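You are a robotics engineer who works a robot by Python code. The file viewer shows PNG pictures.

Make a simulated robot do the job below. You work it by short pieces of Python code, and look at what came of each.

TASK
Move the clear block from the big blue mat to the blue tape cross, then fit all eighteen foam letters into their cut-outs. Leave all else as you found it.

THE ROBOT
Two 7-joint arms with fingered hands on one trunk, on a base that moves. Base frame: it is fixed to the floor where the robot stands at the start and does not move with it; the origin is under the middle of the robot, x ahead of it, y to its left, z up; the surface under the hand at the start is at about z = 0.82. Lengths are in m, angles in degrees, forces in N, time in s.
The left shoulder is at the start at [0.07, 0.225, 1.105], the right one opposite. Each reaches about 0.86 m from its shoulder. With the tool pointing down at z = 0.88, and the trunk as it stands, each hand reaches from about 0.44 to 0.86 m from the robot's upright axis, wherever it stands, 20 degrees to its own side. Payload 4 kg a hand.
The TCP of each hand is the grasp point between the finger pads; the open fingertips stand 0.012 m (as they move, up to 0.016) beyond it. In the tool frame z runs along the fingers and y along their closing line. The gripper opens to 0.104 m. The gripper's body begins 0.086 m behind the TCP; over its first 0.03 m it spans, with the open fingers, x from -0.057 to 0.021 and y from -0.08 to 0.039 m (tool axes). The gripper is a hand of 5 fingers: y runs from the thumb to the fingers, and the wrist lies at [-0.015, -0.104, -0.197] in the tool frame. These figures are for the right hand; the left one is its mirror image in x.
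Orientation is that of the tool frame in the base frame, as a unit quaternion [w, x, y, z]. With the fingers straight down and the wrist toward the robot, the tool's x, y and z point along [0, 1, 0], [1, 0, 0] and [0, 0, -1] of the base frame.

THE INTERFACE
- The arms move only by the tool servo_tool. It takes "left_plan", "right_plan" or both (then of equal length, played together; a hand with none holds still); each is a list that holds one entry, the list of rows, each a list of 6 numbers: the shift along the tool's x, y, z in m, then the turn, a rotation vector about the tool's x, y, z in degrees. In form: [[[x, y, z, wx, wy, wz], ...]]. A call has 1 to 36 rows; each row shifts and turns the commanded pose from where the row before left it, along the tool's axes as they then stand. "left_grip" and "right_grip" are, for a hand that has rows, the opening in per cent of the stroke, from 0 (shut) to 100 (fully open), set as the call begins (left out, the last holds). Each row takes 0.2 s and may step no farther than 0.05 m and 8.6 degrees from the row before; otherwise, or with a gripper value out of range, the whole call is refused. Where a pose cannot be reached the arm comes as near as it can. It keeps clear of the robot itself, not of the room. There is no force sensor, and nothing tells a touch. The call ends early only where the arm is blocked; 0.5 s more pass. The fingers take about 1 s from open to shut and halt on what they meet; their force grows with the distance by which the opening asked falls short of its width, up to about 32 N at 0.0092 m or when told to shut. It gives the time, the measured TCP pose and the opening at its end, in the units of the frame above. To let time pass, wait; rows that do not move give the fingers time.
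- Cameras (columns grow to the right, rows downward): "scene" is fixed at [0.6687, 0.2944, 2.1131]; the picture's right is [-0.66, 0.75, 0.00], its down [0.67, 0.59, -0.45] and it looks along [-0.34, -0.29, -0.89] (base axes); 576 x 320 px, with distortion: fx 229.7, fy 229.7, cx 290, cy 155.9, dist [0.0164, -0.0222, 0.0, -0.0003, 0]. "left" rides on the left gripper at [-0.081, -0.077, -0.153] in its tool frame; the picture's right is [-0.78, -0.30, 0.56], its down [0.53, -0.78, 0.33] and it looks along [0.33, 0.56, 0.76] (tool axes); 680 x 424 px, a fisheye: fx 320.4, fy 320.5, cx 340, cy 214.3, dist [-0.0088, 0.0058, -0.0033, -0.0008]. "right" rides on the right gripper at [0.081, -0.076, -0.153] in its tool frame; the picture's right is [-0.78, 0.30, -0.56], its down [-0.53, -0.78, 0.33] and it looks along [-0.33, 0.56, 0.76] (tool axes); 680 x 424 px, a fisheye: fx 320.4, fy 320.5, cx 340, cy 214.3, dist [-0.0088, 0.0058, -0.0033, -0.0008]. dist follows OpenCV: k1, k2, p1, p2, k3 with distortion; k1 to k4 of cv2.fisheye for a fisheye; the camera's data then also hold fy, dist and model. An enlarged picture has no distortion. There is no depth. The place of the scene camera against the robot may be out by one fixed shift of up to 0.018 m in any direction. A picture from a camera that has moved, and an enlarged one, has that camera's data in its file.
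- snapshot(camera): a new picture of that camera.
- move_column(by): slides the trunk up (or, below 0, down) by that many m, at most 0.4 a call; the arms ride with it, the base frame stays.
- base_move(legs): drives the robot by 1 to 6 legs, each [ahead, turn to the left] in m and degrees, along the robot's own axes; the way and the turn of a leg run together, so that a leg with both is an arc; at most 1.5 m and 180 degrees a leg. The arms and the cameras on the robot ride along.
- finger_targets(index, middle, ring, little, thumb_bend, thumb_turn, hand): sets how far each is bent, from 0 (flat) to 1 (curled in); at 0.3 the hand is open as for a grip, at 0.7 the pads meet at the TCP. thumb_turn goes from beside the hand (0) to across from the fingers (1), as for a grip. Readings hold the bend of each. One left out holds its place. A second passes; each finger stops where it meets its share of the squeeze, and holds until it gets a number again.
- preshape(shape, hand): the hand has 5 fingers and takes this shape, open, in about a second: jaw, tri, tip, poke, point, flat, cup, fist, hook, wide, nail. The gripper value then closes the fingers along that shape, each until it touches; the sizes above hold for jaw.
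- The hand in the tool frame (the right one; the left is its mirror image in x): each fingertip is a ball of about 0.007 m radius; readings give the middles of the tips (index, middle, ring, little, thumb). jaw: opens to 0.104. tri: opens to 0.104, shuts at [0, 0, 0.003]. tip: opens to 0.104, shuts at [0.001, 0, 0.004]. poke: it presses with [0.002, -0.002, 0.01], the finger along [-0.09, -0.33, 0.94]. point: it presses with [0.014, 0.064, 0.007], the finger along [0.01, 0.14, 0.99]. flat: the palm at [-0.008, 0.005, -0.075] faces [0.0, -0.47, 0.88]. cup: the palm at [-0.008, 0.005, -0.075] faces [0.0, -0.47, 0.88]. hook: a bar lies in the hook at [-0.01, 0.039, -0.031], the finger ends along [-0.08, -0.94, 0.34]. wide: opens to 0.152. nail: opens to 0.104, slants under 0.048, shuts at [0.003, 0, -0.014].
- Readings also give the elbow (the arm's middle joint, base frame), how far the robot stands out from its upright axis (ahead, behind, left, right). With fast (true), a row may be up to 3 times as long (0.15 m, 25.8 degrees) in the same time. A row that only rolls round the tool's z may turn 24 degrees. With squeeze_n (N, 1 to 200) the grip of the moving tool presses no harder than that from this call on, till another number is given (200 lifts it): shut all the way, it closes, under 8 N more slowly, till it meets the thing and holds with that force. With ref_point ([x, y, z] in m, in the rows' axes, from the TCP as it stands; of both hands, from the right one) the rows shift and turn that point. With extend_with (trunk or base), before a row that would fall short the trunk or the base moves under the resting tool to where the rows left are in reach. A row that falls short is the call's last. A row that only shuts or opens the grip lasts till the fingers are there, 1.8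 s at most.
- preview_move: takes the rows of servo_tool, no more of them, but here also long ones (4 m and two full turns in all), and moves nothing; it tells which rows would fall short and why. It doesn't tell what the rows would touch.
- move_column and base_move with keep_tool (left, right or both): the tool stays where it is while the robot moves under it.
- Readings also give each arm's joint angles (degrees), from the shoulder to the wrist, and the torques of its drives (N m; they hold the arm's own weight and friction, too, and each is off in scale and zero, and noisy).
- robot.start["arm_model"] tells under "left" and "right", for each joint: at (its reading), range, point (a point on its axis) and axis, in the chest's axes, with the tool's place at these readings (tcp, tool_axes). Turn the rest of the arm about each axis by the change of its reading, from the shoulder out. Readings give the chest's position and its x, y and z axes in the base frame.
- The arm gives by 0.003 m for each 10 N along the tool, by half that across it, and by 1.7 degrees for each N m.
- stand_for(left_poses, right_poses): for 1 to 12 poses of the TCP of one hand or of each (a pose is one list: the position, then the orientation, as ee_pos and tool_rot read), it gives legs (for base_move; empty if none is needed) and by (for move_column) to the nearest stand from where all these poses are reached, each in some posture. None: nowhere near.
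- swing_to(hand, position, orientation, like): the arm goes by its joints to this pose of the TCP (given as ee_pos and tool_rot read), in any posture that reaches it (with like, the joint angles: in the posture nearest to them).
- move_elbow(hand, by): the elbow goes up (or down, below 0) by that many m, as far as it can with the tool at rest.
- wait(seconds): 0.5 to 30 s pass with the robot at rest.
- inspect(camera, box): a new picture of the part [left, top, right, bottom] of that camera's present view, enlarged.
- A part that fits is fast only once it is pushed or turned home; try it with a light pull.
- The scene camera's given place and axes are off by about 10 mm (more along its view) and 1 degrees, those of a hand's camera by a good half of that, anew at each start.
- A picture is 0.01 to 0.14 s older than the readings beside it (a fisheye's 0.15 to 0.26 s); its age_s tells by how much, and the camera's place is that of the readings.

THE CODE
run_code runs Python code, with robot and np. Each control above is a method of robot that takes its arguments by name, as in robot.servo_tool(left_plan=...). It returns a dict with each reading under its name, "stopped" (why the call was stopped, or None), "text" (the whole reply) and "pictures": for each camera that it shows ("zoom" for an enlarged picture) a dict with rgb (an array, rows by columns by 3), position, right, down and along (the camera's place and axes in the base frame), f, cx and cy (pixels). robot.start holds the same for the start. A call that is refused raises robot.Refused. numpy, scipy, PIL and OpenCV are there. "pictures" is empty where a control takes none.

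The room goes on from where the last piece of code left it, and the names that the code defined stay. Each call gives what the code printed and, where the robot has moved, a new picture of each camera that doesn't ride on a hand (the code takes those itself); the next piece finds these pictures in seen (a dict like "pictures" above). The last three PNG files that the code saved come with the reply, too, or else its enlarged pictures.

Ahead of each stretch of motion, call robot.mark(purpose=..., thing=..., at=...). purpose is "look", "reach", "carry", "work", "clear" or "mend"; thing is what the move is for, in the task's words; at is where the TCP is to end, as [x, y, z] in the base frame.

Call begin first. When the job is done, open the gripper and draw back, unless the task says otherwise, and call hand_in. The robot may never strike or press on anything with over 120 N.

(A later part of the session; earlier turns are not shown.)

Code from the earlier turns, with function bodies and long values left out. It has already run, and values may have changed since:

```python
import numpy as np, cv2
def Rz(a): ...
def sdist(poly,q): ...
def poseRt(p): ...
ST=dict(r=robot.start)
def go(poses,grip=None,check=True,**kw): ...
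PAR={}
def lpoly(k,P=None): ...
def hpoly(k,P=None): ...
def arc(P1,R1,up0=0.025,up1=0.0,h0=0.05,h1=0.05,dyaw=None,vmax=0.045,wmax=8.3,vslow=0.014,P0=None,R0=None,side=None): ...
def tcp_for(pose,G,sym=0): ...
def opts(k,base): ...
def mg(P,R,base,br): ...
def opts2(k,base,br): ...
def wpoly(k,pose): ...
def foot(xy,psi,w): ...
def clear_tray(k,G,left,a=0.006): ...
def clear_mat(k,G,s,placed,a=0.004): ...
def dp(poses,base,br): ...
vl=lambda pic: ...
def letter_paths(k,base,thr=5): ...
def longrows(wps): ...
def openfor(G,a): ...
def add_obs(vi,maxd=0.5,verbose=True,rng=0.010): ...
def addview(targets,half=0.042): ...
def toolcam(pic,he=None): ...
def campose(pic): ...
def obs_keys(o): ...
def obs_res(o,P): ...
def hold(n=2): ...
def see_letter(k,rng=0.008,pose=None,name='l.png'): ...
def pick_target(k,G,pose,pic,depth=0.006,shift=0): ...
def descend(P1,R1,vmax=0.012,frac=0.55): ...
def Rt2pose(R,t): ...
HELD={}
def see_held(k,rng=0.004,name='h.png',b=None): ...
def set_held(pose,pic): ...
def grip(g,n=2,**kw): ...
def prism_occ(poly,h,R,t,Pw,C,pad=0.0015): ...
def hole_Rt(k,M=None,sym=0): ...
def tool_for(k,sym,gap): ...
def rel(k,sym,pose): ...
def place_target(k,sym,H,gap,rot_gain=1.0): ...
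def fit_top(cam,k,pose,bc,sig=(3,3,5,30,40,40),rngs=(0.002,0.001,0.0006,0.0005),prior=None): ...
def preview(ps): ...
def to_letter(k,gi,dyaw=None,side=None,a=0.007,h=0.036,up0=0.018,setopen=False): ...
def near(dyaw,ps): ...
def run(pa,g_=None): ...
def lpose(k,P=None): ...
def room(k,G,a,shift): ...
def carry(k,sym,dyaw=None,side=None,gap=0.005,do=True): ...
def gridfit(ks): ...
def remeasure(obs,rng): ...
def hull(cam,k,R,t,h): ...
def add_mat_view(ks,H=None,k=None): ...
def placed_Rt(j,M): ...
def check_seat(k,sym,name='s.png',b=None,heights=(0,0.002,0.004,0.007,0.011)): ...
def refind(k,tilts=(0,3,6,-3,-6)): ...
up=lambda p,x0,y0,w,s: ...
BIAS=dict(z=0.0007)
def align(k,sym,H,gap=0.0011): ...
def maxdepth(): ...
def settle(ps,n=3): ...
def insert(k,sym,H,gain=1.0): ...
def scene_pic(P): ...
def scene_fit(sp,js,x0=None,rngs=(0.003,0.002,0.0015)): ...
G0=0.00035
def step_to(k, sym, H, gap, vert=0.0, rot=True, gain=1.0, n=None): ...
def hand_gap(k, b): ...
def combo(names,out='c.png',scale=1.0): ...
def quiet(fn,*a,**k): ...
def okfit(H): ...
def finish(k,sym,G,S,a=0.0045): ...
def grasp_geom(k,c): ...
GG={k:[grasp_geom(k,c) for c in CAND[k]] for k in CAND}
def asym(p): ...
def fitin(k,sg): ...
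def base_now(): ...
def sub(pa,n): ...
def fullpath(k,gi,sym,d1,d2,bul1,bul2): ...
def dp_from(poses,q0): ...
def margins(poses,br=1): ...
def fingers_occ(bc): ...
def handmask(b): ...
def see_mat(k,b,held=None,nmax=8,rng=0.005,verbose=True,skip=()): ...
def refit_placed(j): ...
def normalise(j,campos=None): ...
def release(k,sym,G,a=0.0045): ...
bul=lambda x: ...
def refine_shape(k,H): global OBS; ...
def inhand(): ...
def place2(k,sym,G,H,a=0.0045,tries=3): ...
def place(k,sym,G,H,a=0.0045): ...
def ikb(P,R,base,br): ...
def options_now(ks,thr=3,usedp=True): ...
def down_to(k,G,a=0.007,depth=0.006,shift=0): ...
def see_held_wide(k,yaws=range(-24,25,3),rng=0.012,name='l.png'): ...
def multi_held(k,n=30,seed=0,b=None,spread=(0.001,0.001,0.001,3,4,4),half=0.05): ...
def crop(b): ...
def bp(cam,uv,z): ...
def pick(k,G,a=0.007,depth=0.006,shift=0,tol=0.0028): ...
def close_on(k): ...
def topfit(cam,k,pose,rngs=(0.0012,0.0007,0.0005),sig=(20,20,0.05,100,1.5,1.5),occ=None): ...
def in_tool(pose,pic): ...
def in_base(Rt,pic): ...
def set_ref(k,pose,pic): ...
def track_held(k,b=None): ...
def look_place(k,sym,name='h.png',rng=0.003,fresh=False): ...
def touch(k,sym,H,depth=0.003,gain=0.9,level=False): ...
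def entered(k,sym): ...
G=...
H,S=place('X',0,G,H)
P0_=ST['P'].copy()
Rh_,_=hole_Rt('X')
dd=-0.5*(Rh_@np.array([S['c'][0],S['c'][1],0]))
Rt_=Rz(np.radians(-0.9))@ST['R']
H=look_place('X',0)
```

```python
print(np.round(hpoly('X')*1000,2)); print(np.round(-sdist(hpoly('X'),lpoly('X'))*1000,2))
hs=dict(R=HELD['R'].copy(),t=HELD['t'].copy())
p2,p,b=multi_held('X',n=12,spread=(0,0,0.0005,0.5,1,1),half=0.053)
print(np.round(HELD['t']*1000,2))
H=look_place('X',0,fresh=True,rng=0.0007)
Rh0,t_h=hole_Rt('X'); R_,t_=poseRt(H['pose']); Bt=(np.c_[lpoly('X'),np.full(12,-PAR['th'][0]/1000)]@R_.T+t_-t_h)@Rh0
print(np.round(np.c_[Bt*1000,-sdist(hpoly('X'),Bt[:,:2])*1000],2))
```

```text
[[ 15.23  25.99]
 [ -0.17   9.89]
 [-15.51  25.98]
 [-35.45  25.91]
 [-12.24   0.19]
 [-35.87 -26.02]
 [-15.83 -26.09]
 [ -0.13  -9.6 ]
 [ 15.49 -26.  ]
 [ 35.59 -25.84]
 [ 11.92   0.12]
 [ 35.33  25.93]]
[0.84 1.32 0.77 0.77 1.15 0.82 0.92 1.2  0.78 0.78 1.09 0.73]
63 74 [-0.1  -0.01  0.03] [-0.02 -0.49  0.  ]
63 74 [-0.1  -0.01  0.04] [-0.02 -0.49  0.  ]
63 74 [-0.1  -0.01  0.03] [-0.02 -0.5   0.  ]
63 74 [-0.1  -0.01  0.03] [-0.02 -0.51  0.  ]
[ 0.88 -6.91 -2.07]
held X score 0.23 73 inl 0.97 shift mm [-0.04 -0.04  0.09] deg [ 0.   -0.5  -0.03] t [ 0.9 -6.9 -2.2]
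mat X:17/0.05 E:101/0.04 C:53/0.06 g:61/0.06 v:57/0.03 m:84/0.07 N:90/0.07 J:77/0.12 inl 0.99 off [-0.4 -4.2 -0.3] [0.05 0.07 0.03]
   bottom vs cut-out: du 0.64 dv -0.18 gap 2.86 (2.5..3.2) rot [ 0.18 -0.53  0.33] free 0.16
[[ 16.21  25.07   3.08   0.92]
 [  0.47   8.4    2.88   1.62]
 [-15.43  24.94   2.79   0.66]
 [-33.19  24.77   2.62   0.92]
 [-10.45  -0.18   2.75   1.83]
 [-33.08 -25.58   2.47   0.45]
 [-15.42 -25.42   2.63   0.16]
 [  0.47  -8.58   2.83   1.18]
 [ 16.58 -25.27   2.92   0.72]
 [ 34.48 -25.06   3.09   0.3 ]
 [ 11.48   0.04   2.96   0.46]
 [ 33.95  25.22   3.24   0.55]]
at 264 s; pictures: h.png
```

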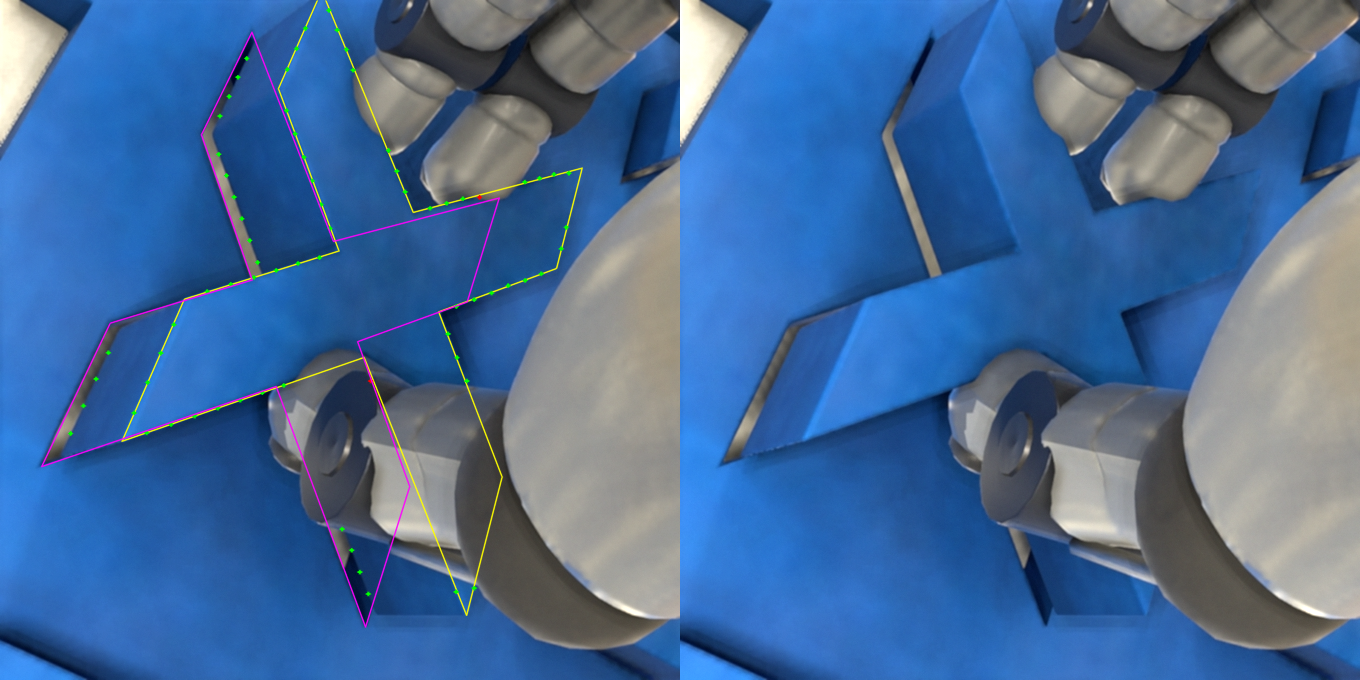

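```python
robot.mark(purpose='carry',thing='foam letter X',at=list(ST['P']-[0,0,0.012]))
step_to('X',0,H,0.0009,vert=0,rot=False,gain=1.0); H=look_place('X',0)
if H['rel']['free']>0.00035:
    S=touch('X',0,H,gain=0.8)
    if S['in']: S=finish('X',0,G,S)
```

```text
move [ 0.3  0.6 -1.6] [ 0.    0.   -0.33]
t 265.5 P [ 0.4732 -0.2884  0.8572] yaw 82.77 z [-0.023  0.011 -1.   ] w 0.0263 q [92.3, 131.5, -127.0, 86.6, -48.5, 67.3, 63.5] el [0.2386, -0.317, 1.2345] stop None | err mm [-0.8 -1.5 -1. ] [-0.41  0.03 -0.01]
track X 91 inl 0.97 med 0.047 (ref 0.055) slip mm [-0.02 -0.04 -0.  ] deg [-0.    0.    0.05] t [ 0.9 -7.  -2.2]
mat X:17/0.04 E:103/0.03 C:54/0.07 g:68/0.06 v:68/0.06 m:84/0.07 N:88/0.07 J:77/0.11 inl 0.98 off [-0.  -2.8 -0.4] [-0.02  0.11  0.01]
   bottom vs cut-out: du 0.12 dv 0.21 gap 0.08 (-0.3..0.4) rot [ 0.12 -0.53 -0.22] free 0.44
   move [-0.16  0.11 -2.73] [0. 0. 0.]
t 267.0 P [ 0.473  -0.287   0.8556] yaw 82.77 z [-0.023  0.011 -1.   ] w 0.0263 q [92.5, 131.4, -127.5, 86.5, -48.5, 67.0, 63.3] el [0.2381, -0.3189, 1.2318] stop None | err mm [-0.9 -0.2  0.1] [-0.41  0.03 -0.01]
mat E:102/0.04 C:53/0.09 g:66/0.05 v:68/0.07 m:84/0.07 N:88/0.07 J:77/0.09 inl 0.99 off [-0.8 -4.  -1.3] [-0.01  0.1   0.09]
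   seat X du -0.63 dv -0.35 proud 8.66 (8.2..9.1) rot [ 0.72 -0.17 -0.04] 81 inl 0.95
track X 90 inl 0.96 med 0.050 (ref 0.055) slip mm [ 0.   -0.05  0.  ] deg [0.   0.   0.01] t [ 0.9 -7.  -2.2]
   hand gap -2.76 slip 0.02 turn 0.04 in
t 267.8 P [ 0.4723 -0.2877  0.8503] yaw 82.77 z [-0.021  0.011 -1.   ] w 0.0262 q [93.1, 131.2, -128.3, 86.2, -48.5, 66.5, 62.9] el [0.2408, -0.3128, 1.2292] stop None | err mm [-1.6 -0.9 -0.7] [-0.42 -0.08 -0.01]
t 269.6 P [ 0.4722 -0.2874  0.8502] yaw 82.77 z [-0.023  0.011 -1.   ] w 0.0463 q [93.1, 131.1, -128.4, 86.1, -48.5, 66.6, 62.9] el [0.2396, -0.3176, 1.2306] stop None | err mm [-1.7 -0.6 -0.8] [-0.41  0.03 -0.01]
tips [[0.0086, 0.0307, 0.0047], [-0.0079, 0.031, 0.0029], [0.0001, -0.0324, 0.003]]
mat E:118/0.04 g:67/0.06 v:68/0.06 m:84/0.08 N:88/0.10 J:66/0.10 inl 0.95 off [-0.6 -3.9 -0.5] [-0.04  0.13  0.12]
   seat X du -0.30 dv -0.37 proud 0.24 (-0.2..0.6) rot [ 0.82  0.06 -0.22] 96 inl 0.96
   SEATED
at 270 s; pictures: scene, h.png, s0.png, s.png
```

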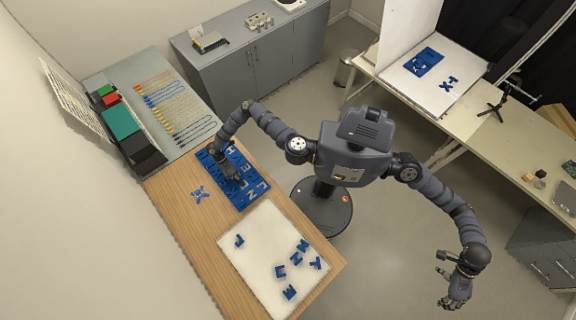

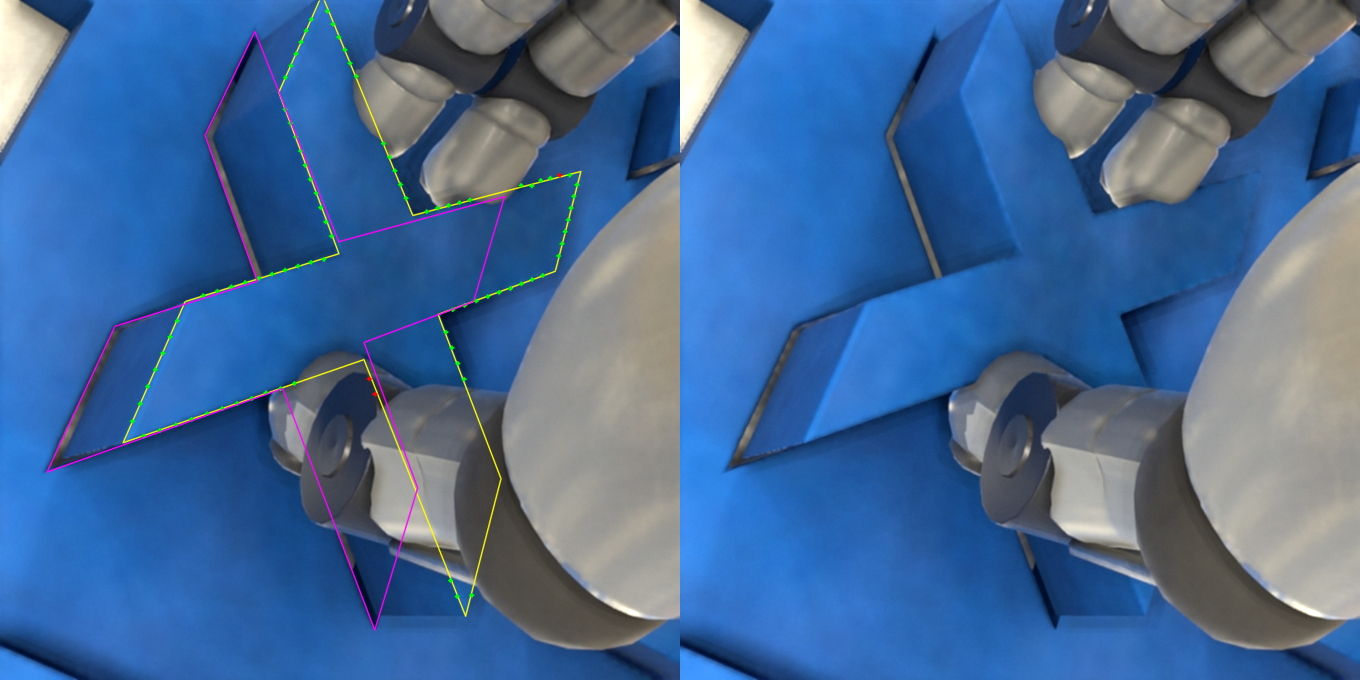

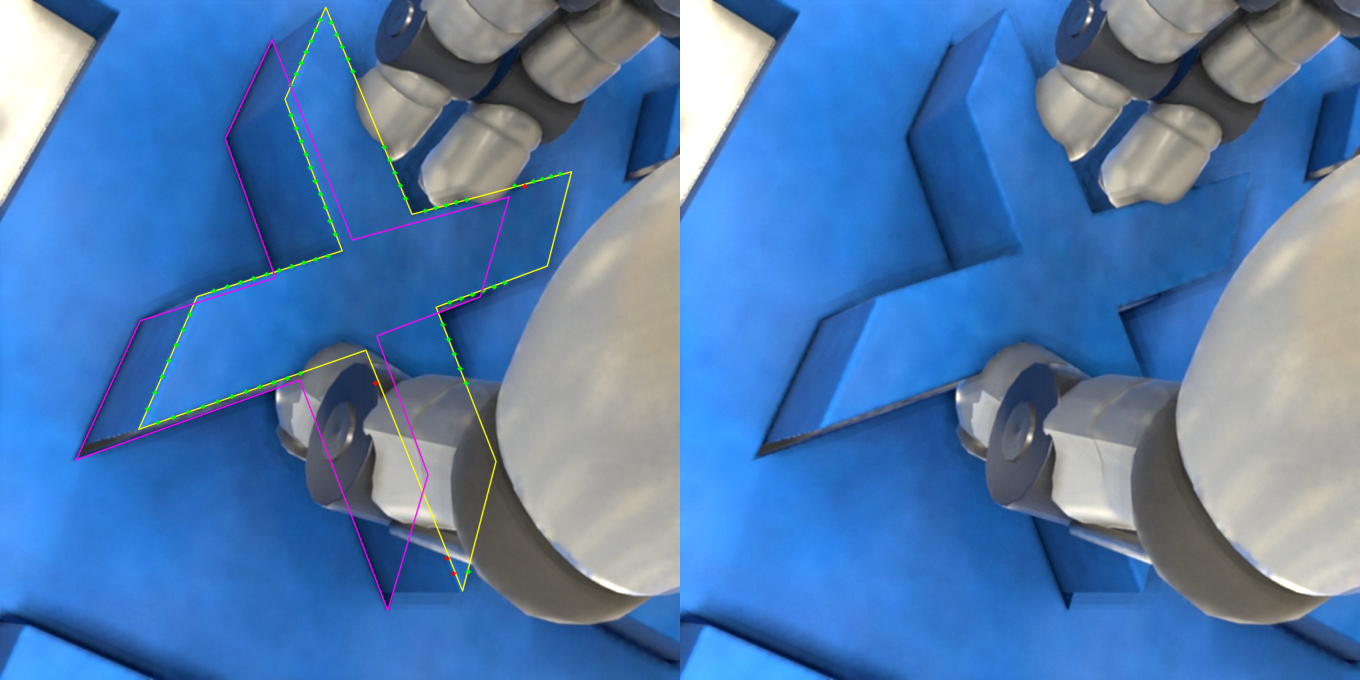

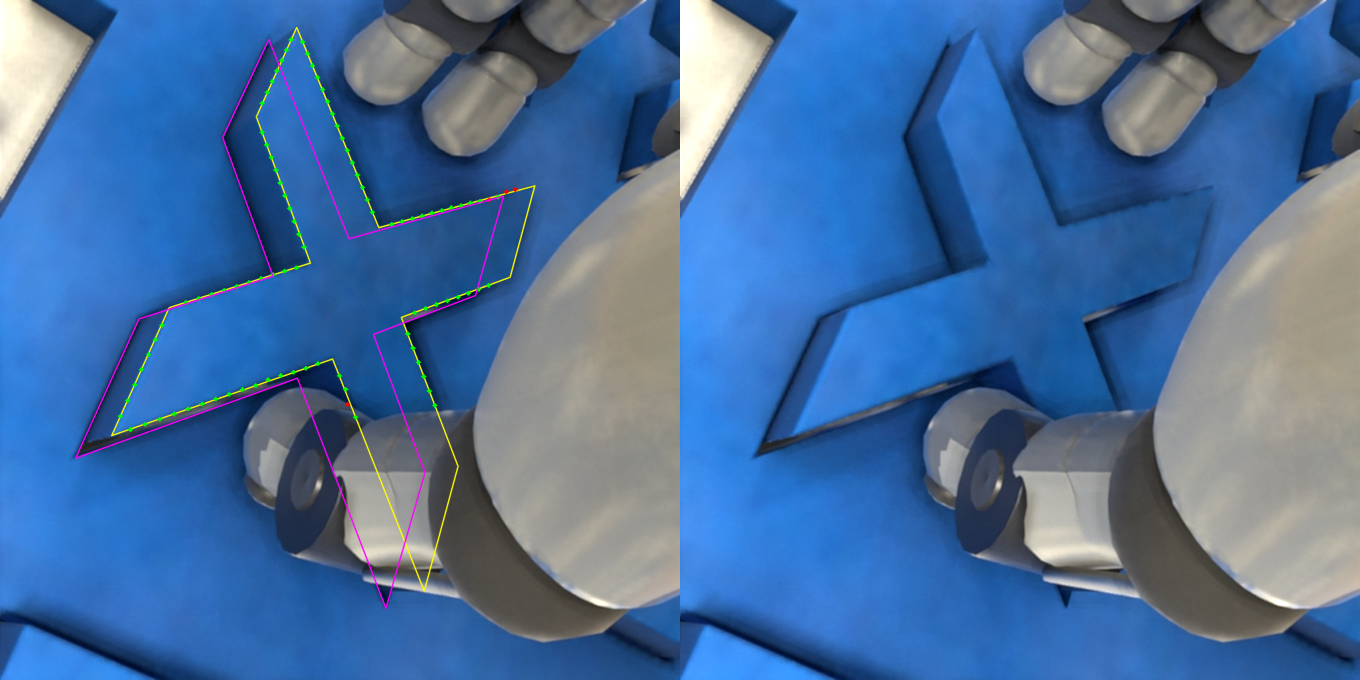

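```python
o=options_now('EHCT'); print(np.round(lpoly('E')*1000,1)); print(GG['E'][2], ST['open'])
```

```text
E 0 g 90 sym 0 d1 -91 d2 0 bul 0.06 ends 30 24 path -99 mat room 4.5
E 2 g 180 sym 0 d1 -1 d2 0 bul 0 ends 30 41 path 17 mat room 4.4
H 0 g 0 sym 0 d1 179 d2 0 bul 0 ends 23 16 path 1 mat room 8.7
H 0 g 0 sym 180 d1 179 d2 -180 bul 0 ends 23 25 path 14 mat room 6.4
H 1 g 180 sym 0 d1 -1 d2 0 bul 0 ends 23 25 path 4 mat room 6.6
H 1 g 180 sym 180 d1 -1 d2 180 bul 0 ends 23 16 path 4 mat room 8.5
C 0 g 90 sym 0 d1 151 d2 119 bul 0.06 ends 20 16 path 0 mat room 2.1
C 1 g 270 sym 0 d1 -29 d2 119 bul 0 ends 26 41 path -99 mat room 2.5
C 2 g 180 sym 0 d1 -119 d2 119 bul 0 ends 28 36 path -99 mat room 35.3
T 0 g 90 sym 0 d1 56 d2 -147 bul 0 ends 55 37 path 8 mat room 1.6
T 0 g 90 sym 0 d1 56 d2 213 bul 0 ends 55 37 path -99 mat room 1.6
T 1 g 270 sym 0 d1 -124 d2 213 bul 0.06 ends 23 46 path -99 mat room 4.1
T 3 g 180 sym 0 d1 146 d2 -147 bul 0 ends 24 21 path 20 mat room 24.7
[[-23.7 -25.3]
 [ 23.7 -25.3]
 [ 23.7 -14.2]
 [ -9.7 -14.3]
 [ -9.6  -5.4]
 [ 18.9  -5.4]
 [ 18.9   5.5]
 [ -9.7   5.5]
 [ -9.6  14.5]
 [ 23.7  14.4]
 [ 23.6  25.1]
 [-23.7  25.1]]
{'g': np.float64(3.141592653589793), 'c': array([-2.40000000e-03,  2.93915232e-19]), 'w': np.float64(0.042399999999998175), 'wmax': np.float64(0.042399999999998175), 'ex': array([-1.2246468e-16, -1.0000000e+00]), 'ey': array([-1.0000000e+00,  1.2246468e-16]), 'ys': array([ 0.0282,  0.0282, -0.0282]), 'cand': (180, 0, 0)} 45.0
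at 270 s; pictures: scene
```

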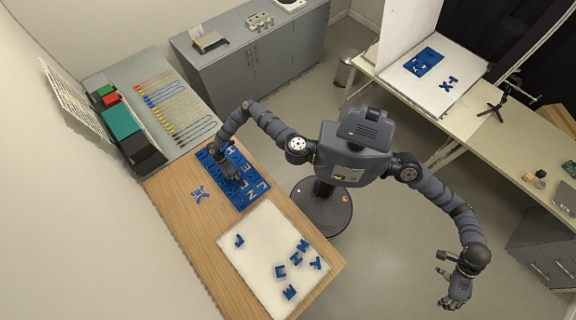

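```python
G=to_letter('E',2,dyaw=-1,a=0.007,setopen=True)
pose,pic,s,inl=see_letter('E')
if s>0.22 and inl>0.8:
    e=down_to('E',G,a=0.007,depth=0.006); print(e, ST['R'].T@e)
```

```text
room on tray [('rim', np.float64(11.6)), ('rim', np.float64(18.6)), ('C', np.float64(28.5))]
21 rows
t 273.9 P [0.7127 0.3501 0.8807] yaw 82.20 z [-0.002  0.    -1.   ] w 0.0536 q [78.4, 39.4, -103.0, 78.8, -84.2, 32.2, 162.9] el [0.6055, -0.0226, 1.1938] stop None | err mm [-1.7  1.3 -0.7] [0.01 0.11 0.27]
letter E score 0.26 106 inl 1.00 vs model [ 1.9  2.1  1.1  2.1 -0.9 -2.5]
letter E score 0.26 106 inl 1.00 vs model [ 1.9  2.1  1.1  2.1 -0.9 -2.4]
move [  4.5   0.1 -34.6] dyaw -0.11
t 275.6 P [0.7176 0.3508 0.8465] yaw 82.20 z [-0.002  0.    -1.   ] w 0.0536 q [74.0, 37.5, -102.0, 73.7, -82.2, 30.2, 157.7] el [0.6044, -0.0125, 1.1714] stop None | err mm [-1.3  1.9 -0.3] [0.01 0.11 0.38]
letter E score 0.28 102 inl 0.98 vs model [-0.4 -1.2 -1.6 -2.2 -1.3  0.3]
move [-0.8  1.7 -0.8] dyaw -0.13
[-0.00082949  0.00171592 -0.00081847] [0.00106507 0.00158052 0.00081847]
at 276 s; pictures: scene, l.png, l2.png
```

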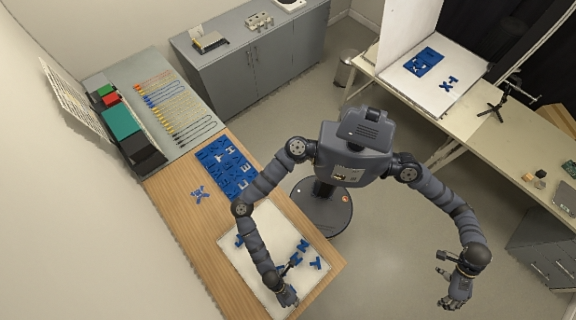

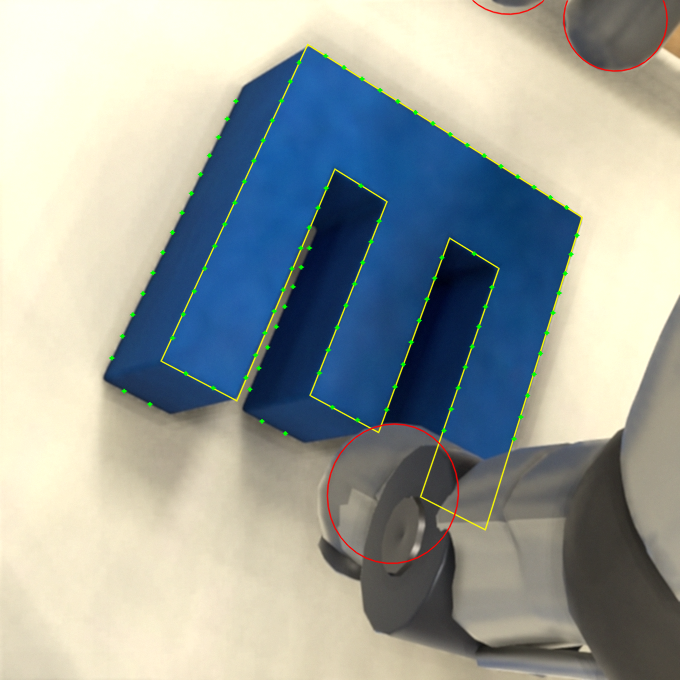

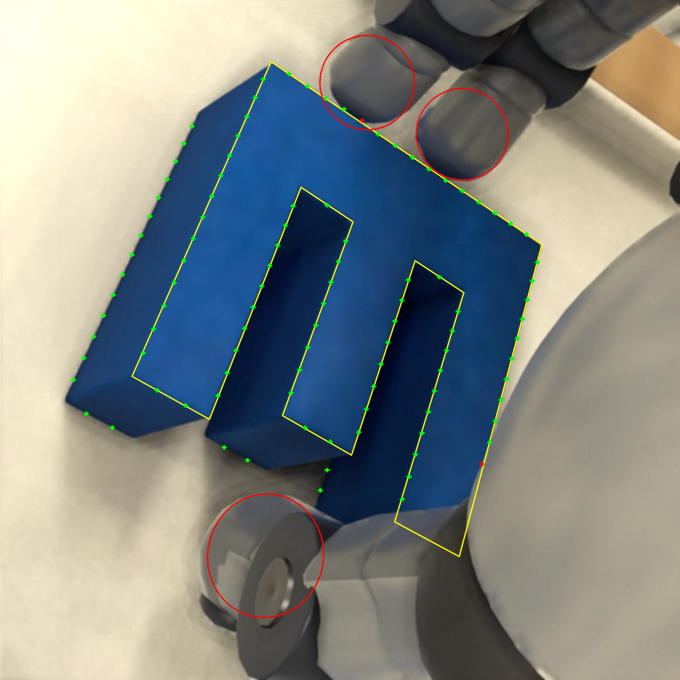

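```python
H=close_on('E')
if H['ok']:
    pa=carry('E',0,dyaw=0,gap=0.007,do=False); print(dp_from(pa,ST['r']['right_joint angles']))
    if 'every row' in preview(pa): H=carry('E',0,dyaw=0,gap=0.007)
```

```text
t 277.4 P [0.7179 0.3507 0.8464] yaw 82.20 z [-0.002  0.    -1.   ] w 0.0371 q [74.0, 37.5, -102.0, 73.6, -82.1, 30.3, 157.6] el [0.6044, -0.0125, 1.1714] stop None | err mm [-1.   1.8 -0.4] [0.01 0.11 0.38]
tips [[0.0097, 0.0245, 0.0035], [-0.0087, 0.0251, 0.0039], [0.0002, -0.0278, 0.003]]
held E score 0.26 91 inl 0.98 shift mm [-0.35 -3.16  0.61] deg [ 0.35  0.09 -0.05] t [ 1.  -4.  -2.1]
n 564 med 0.031 inl 0.991 step 0.17
n 563 med 0.03 inl 0.991 step 0.01
   outline change 0.05 [47.37 50.44]
held E score 0.26 92 inl 0.98 shift mm [ 0.01  0.03 -0.07] deg [ 0.02  0.12 -0.03] t [ 1. -4. -2.]
   rise of the corners on closing 0.38..0.69 ok True
22 rows every row is in reach
13.02988540293444
22 rows every row is in reach
t 281.9 P [ 0.3988 -0.2793  0.8636] yaw 81.98 z [-0.002 -0.002 -1.   ] w 0.0355 q [76.4, 136.7, -129.8, 96.8, -37.3, 56.4, 50.6] el [0.2073, -0.3115, 1.2969] stop None | err mm [-0.1 -0.4 -0.8] [ 0.12 -0.03  0.03]
[[0.0097, 0.0245, 0.0035], [-0.008, 0.0251, 0.0037], [0.0015, -0.0277, 0.0034]]
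held E score 0.24 91 inl 0.97 shift mm [-0.04 -0.19 -0.43] deg [-0.49  0.27  1.23] t [ 1.  -4.2 -1.6]
mat E:19/0.01 v:47/0.02 m:40/0.07 J:79/0.05 s:78/0.05 inl 0.98 off [-2.3 -3.2 -0.3] [-0.1   0.12  0.03]
   bottom vs cut-out: du -0.25 dv 0.52 gap 5.46 (4.9..6.1) rot [-1.15  0.22 -0.5 ] free -0.12
at 282 s; pictures: scene, l.png, h.png, r.png
```

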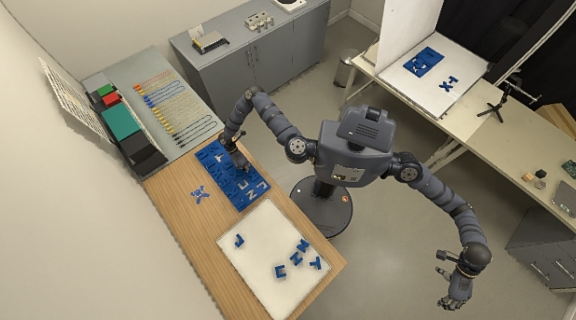

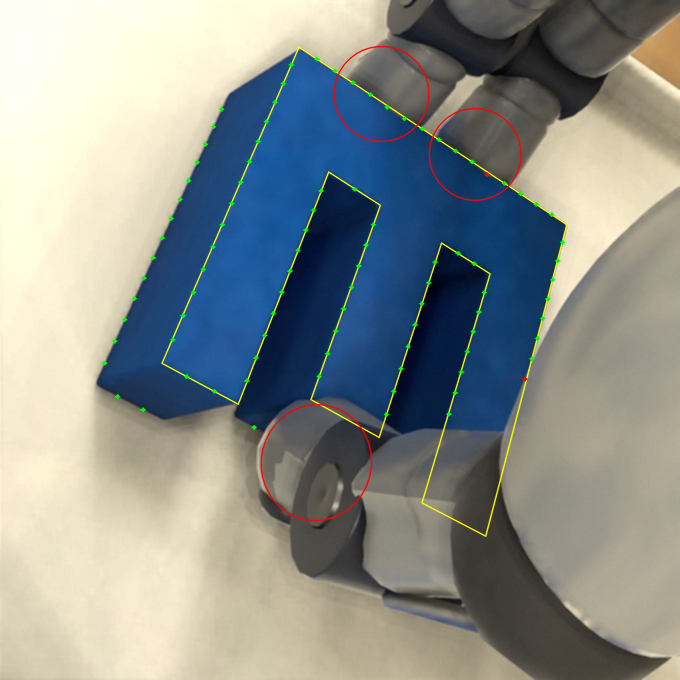

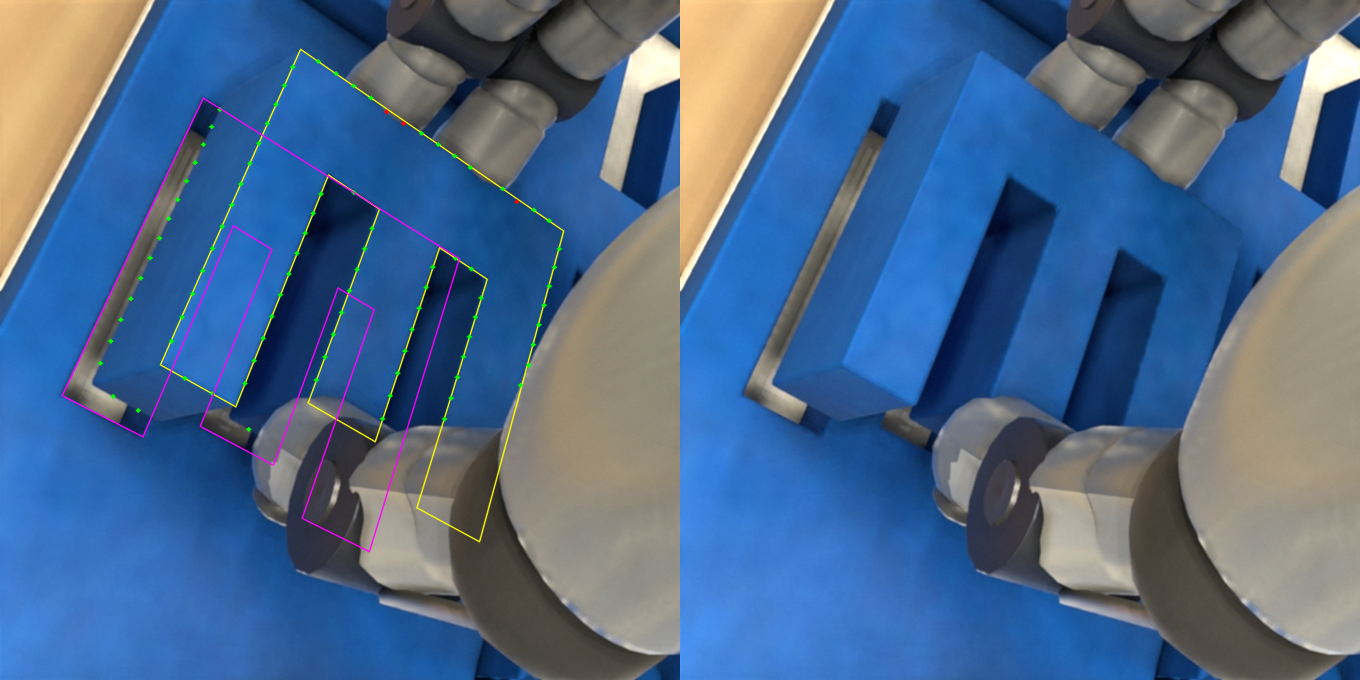

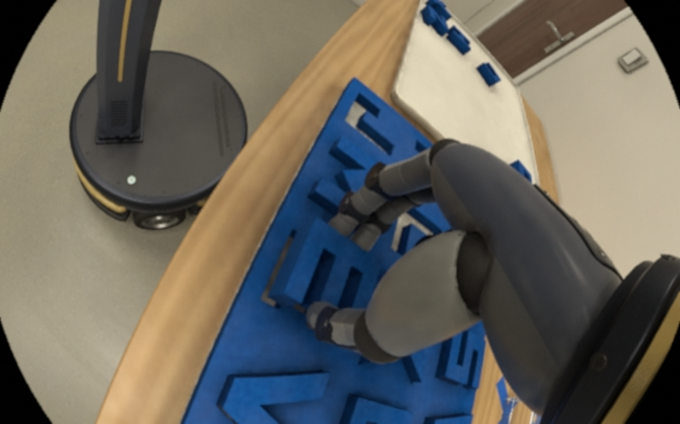

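```python
def place(k,sym,G,H,a=0.0045,gap=0.0014):
    if not okfit(H): print('poor fit'); return H,None
    step_to(k,sym,H,gap,vert=0.0025,rot=np.abs(H['rel']['rv'][:2]).max()>0.8); H=look_place(k,sym)
    return place2(k,sym,G,H,a,tries=2)
def place2(k,sym,G,H,a=0.0045,tries=3):
    for i in range(tries+1):
        if not okfit(H): print('poor fit'); return H,None
        r_=H['rel']
        if r_['free']>0.0002 or (r_['free']>0.00005 and i>0): break
        if i==tries: print('not lined up'); return H,None
        tilt=np.abs(r_['rv'][:2]).max(); lev=tilt>1.3; spread=0 if lev else (r_['zmax']-r_['zmin'])/2
        step_to(k,sym,H,max(0.0006+spread,min(0.0012,r_['c'][2]-G0-0.0005)),vert=0.0,rot=lev,gain=0.9); H=look_place(k,sym)
    S=touch(k,sym,H,gain=0.8)
    if S['in']: S=finish(k,sym,G,S,a)
    return H,S
BIAS['z']=0.0003
H,S=place('E',0,G,H,a=0.0035)
```

```text
move [-0.97 -0.05 -3.71] [-0.37 -1.11  0.5 ]
t 283.2 P [ 0.3986 -0.2804  0.8603] yaw 82.43 z [ 0.015 -0.009 -1.   ] w 0.0355 q [76.9, 137.2, -130.4, 97.1, -37.8, 55.5, 49.5] el [0.2074, -0.3063, 1.2921] stop None | err mm [ 0.7 -1.5 -0.4] [ 0.07  0.08 -0.01]
track E 115 inl 0.95 med 0.032 (ref 0.031) slip mm [ 0.03 -0.01  0.  ] deg [ 0. -0.  0.] t [ 1.  -4.2 -1.6]
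mat E:18/0.02 v:47/0.03 m:35/0.07 J:79/0.05 s:81/0.06 inl 0.98 off [-1.9 -2.7 -0.8] [-0.1   0.09  0.19]
   bottom vs cut-out: du 0.09 dv -0.02 gap 2.14 (2.1..2.2) rot [-0.07 -0.12  0.  ] free 0.63
   move [ 0.02  0.06 -4.79] [ 0. -0. -0.]
t 284.7 P [ 0.3981 -0.2787  0.8581] yaw 82.43 z [ 0.016 -0.007 -1.   ] w 0.0366 q [77.3, 136.9, -130.9, 96.8, -37.7, 55.3, 49.4] el [0.2088, -0.3128, 1.2916] stop None | err mm [0.2 0.2 2.2] [ 0.19  0.07 -0.01]
mat v:47/0.02 m:35/0.06 J:79/0.04 s:81/0.06 inl 0.99 off [-1.2 -2.9 -1. ] [-0.02  0.17  0.14]
   seat E du -0.72 dv 1.06 proud 12.02 (11.9..12.1) rot [ 0.17 -0.1   1.62] 102 inl 0.99
track E 114 inl 0.99 med 0.030 (ref 0.031) slip mm [-1.04  0.29  0.01] deg [-0.12 -0.78 -1.61] t [-0.1 -3.9 -1.6]
   hand gap -0.55 slip 1.11 turn 1.79 NOT IN
at 285 s; pictures: scene, h.png, s0.png
```

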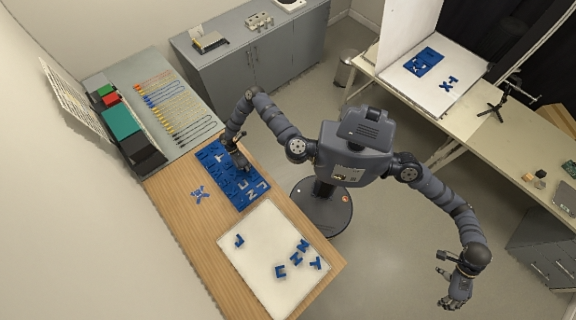

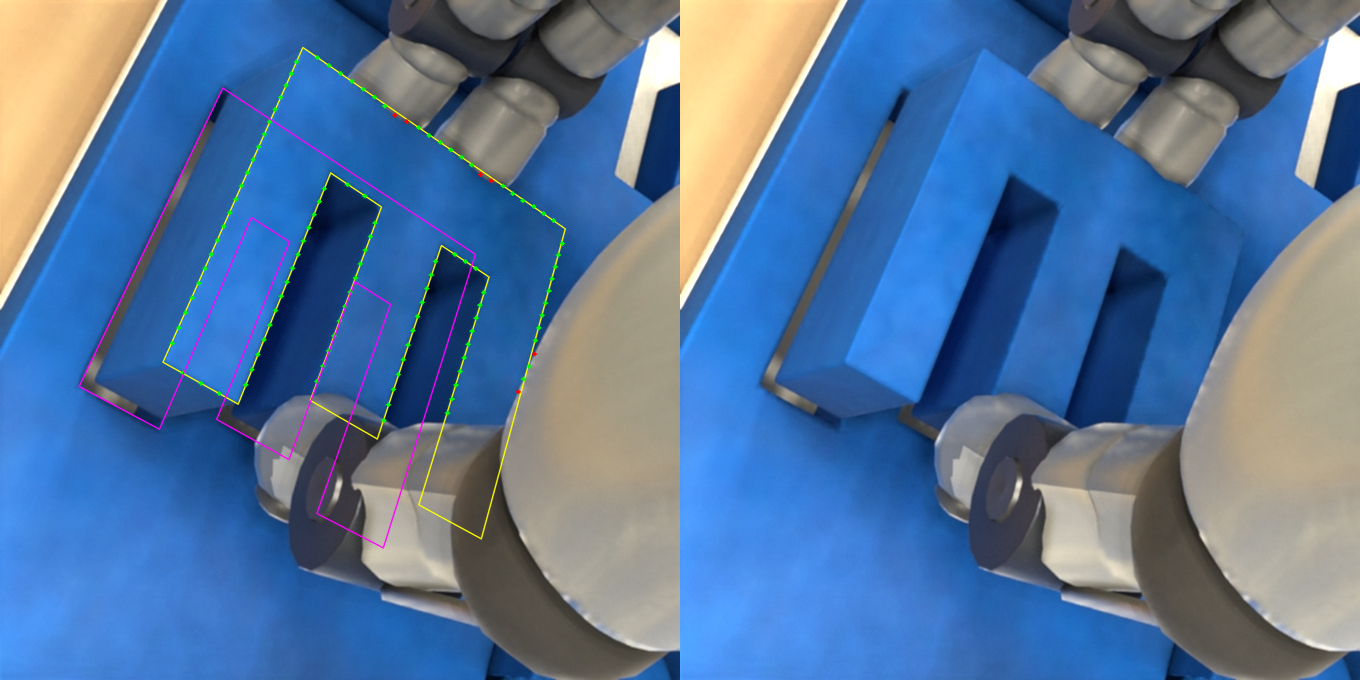

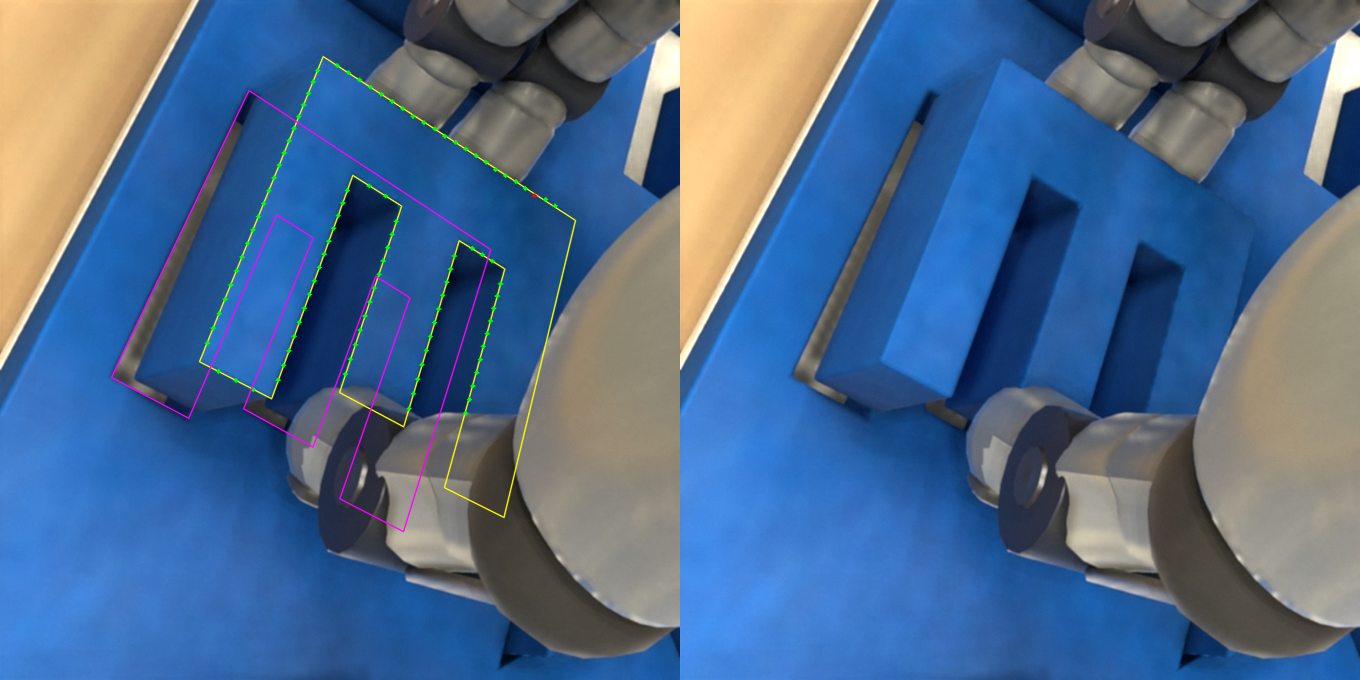

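```python
P0_=ST['P'].copy()
robot.mark(purpose='mend',thing='foam letter E',at=list(P0_+[0,0,0.003]))
go(settle([(P0_+[0,0,0.0015],ST['R']),(P0_+[0,0,0.003],ST['R'])]))
H=look_place('E',0)
```

```text
t 285.8 P [ 0.398  -0.2787  0.8586] yaw 82.43 z [ 0.013 -0.009 -1.   ] w 0.0365 q [77.1, 137.0, -130.8, 97.0, -37.7, 55.2, 49.4] el [0.209, -0.3096, 1.2942] stop None | err mm [ 0.1  0.2 -0.3] [ 0.08  0.19 -0.01]
track E 114 inl 0.96 med 0.027 (ref 0.031) slip mm [-0.49 -0.15  0.01] deg [-0.1  -0.76 -0.24] t [ 0.5 -4.3 -1.6]
mat E:19/0.02 v:47/0.03 m:35/0.06 J:79/0.04 s:81/0.04 inl 0.98 off [-0.8 -2.7 -1.4] [-0.11  0.14 -0.01]
   bottom vs cut-out: du -0.92 dv 1.10 gap 0.15 (-0.2..0.5) rot [ 0.68 -0.01  0.26] free -0.60
at 286 s; pictures: scene, h.png
```

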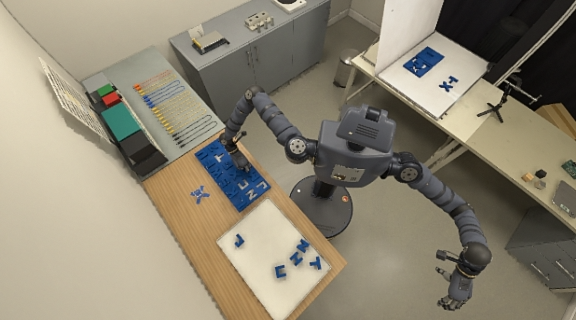

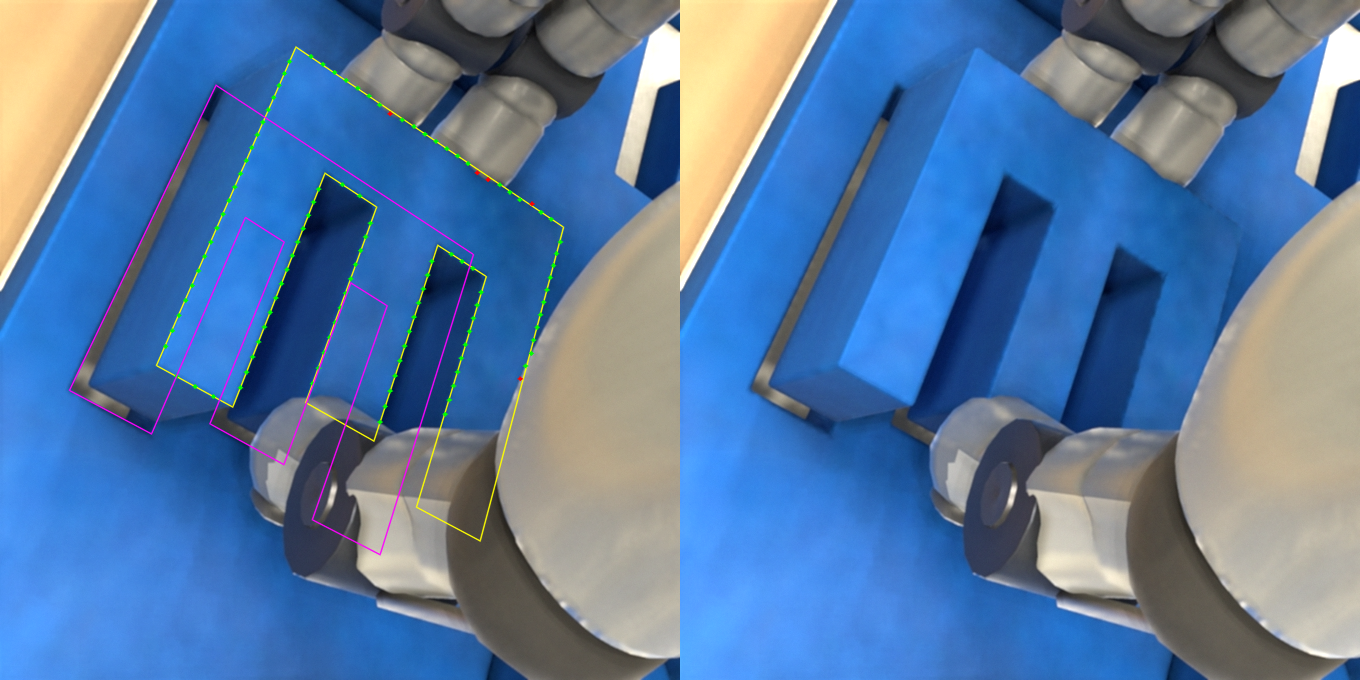

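```python
step_to('E',0,H,0.0004,vert=0,rot=False,gain=1.0); H=look_place('E',0)
if H['rel']['free']>0.0003:
    robot.mark(purpose='carry',thing='foam letter E',at=list(ST['P']-[0,0,0.01]))
    S=touch('E',0,H,gain=0.8)
    if S['in']: S=finish('E',0,G,S,a=0.0035)
```

```text
move [-1.2  -0.77  0.6 ] [ 0.    0.   -0.26]
t 286.9 P [ 0.3969 -0.2812  0.8599] yaw 82.43 z [ 0.013 -0.009 -1.   ] w 0.0365 q [77.0, 137.2, -130.7, 97.0, -37.7, 55.4, 49.2] el [0.2072, -0.31, 1.2941] stop None | err mm [ 0.2 -1.6  0.4] [0.08 0.19 0.25]
track E 114 inl 0.96 med 0.031 (ref 0.031) slip mm [-0.5  -0.19  0.01] deg [-0.09 -0.76 -0.15] t [ 0.5 -4.3 -1.6]
mat E:4/0.01 v:47/0.03 m:34/0.06 J:78/0.07 s:79/0.07 inl 0.98 off [-2.4 -3.6 -0.5] [-0.11  0.14  0.05]
   bottom vs cut-out: du 0.61 dv -0.13 gap 1.05 (0.7..1.4) rot [ 0.67 -0.05  0.14] free 0.15
at 287 s; pictures: scene, h.png
```

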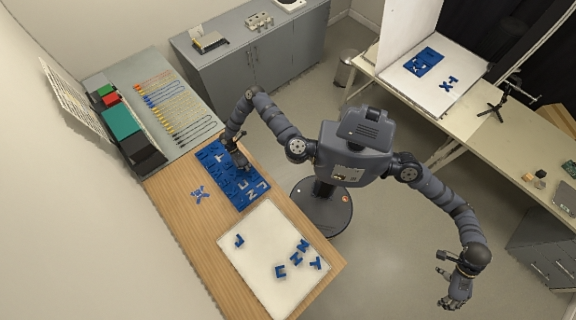

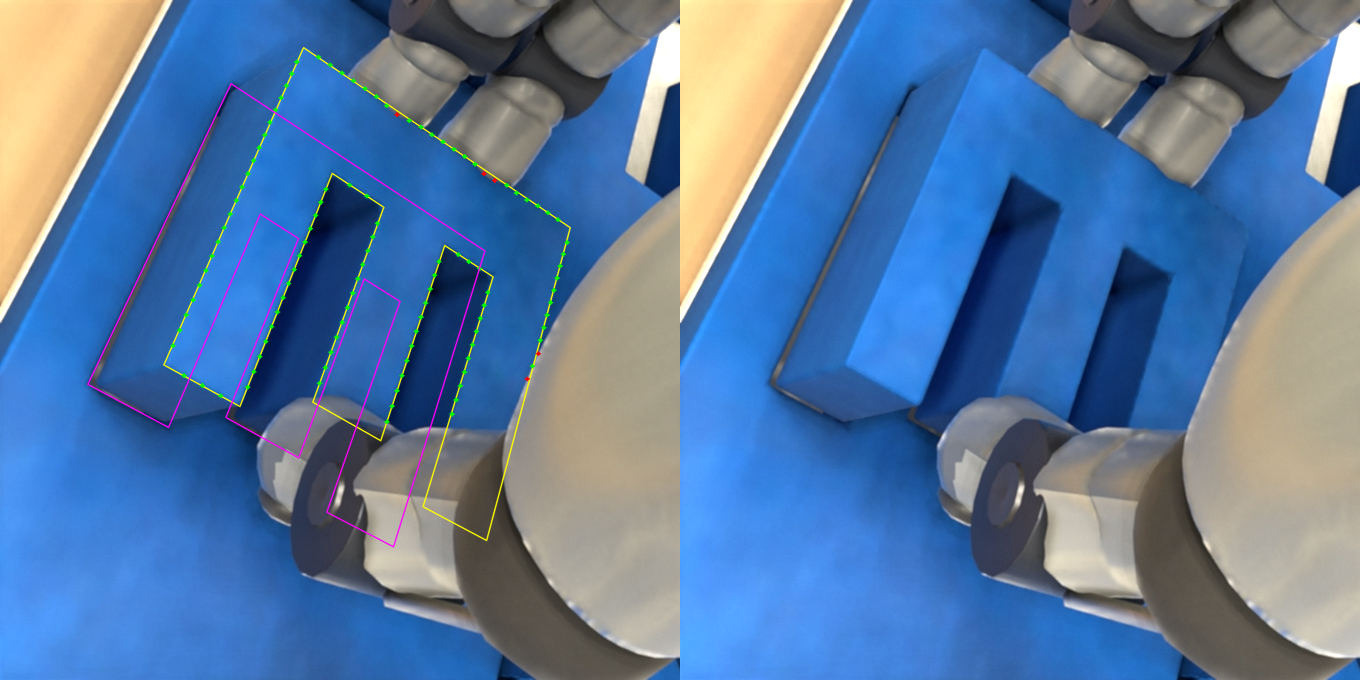

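```python
robot.mark(purpose='carry',thing='foam letter E',at=list(ST['P']-[0,0,0.01]))
S=touch('E',0,H,gain=0.25)
if S['in']: S=finish('E',0,G,S,a=0.0035)
```

```text
move [ 0.05  0.14 -3.7 ] [ 0.  0. -0.]
t 288.4 P [ 0.3973 -0.2809  0.8589] yaw 82.43 z [ 0.016 -0.007 -1.   ] w 0.0366 q [77.2, 137.1, -131.0, 96.9, -37.6, 55.3, 49.1] el [0.2065, -0.3095, 1.2926] stop None | err mm [ 0.5 -1.4  3.1] [0.19 0.07 0.25]
mat v:47/0.04 m:30/0.07 J:77/0.05 s:79/0.07 inl 0.99 off [-1.1 -2.4 -0.8] [-0.03  0.15  0.13]
   seat E du 0.24 dv -1.34 proud 11.96 (11.9..12.1) rot [ 0.14 -0.1   0.11] 102 inl 1.00
track E 114 inl 0.97 med 0.034 (ref 0.031) slip mm [-0.81  0.03  0.01] deg [-0.13 -1.02 -0.09] t [ 0.2 -4.1 -1.6]
   hand gap -0.82 slip 0.37 turn 0.27 NOT IN
at 288 s; pictures: scene, s0.png
```

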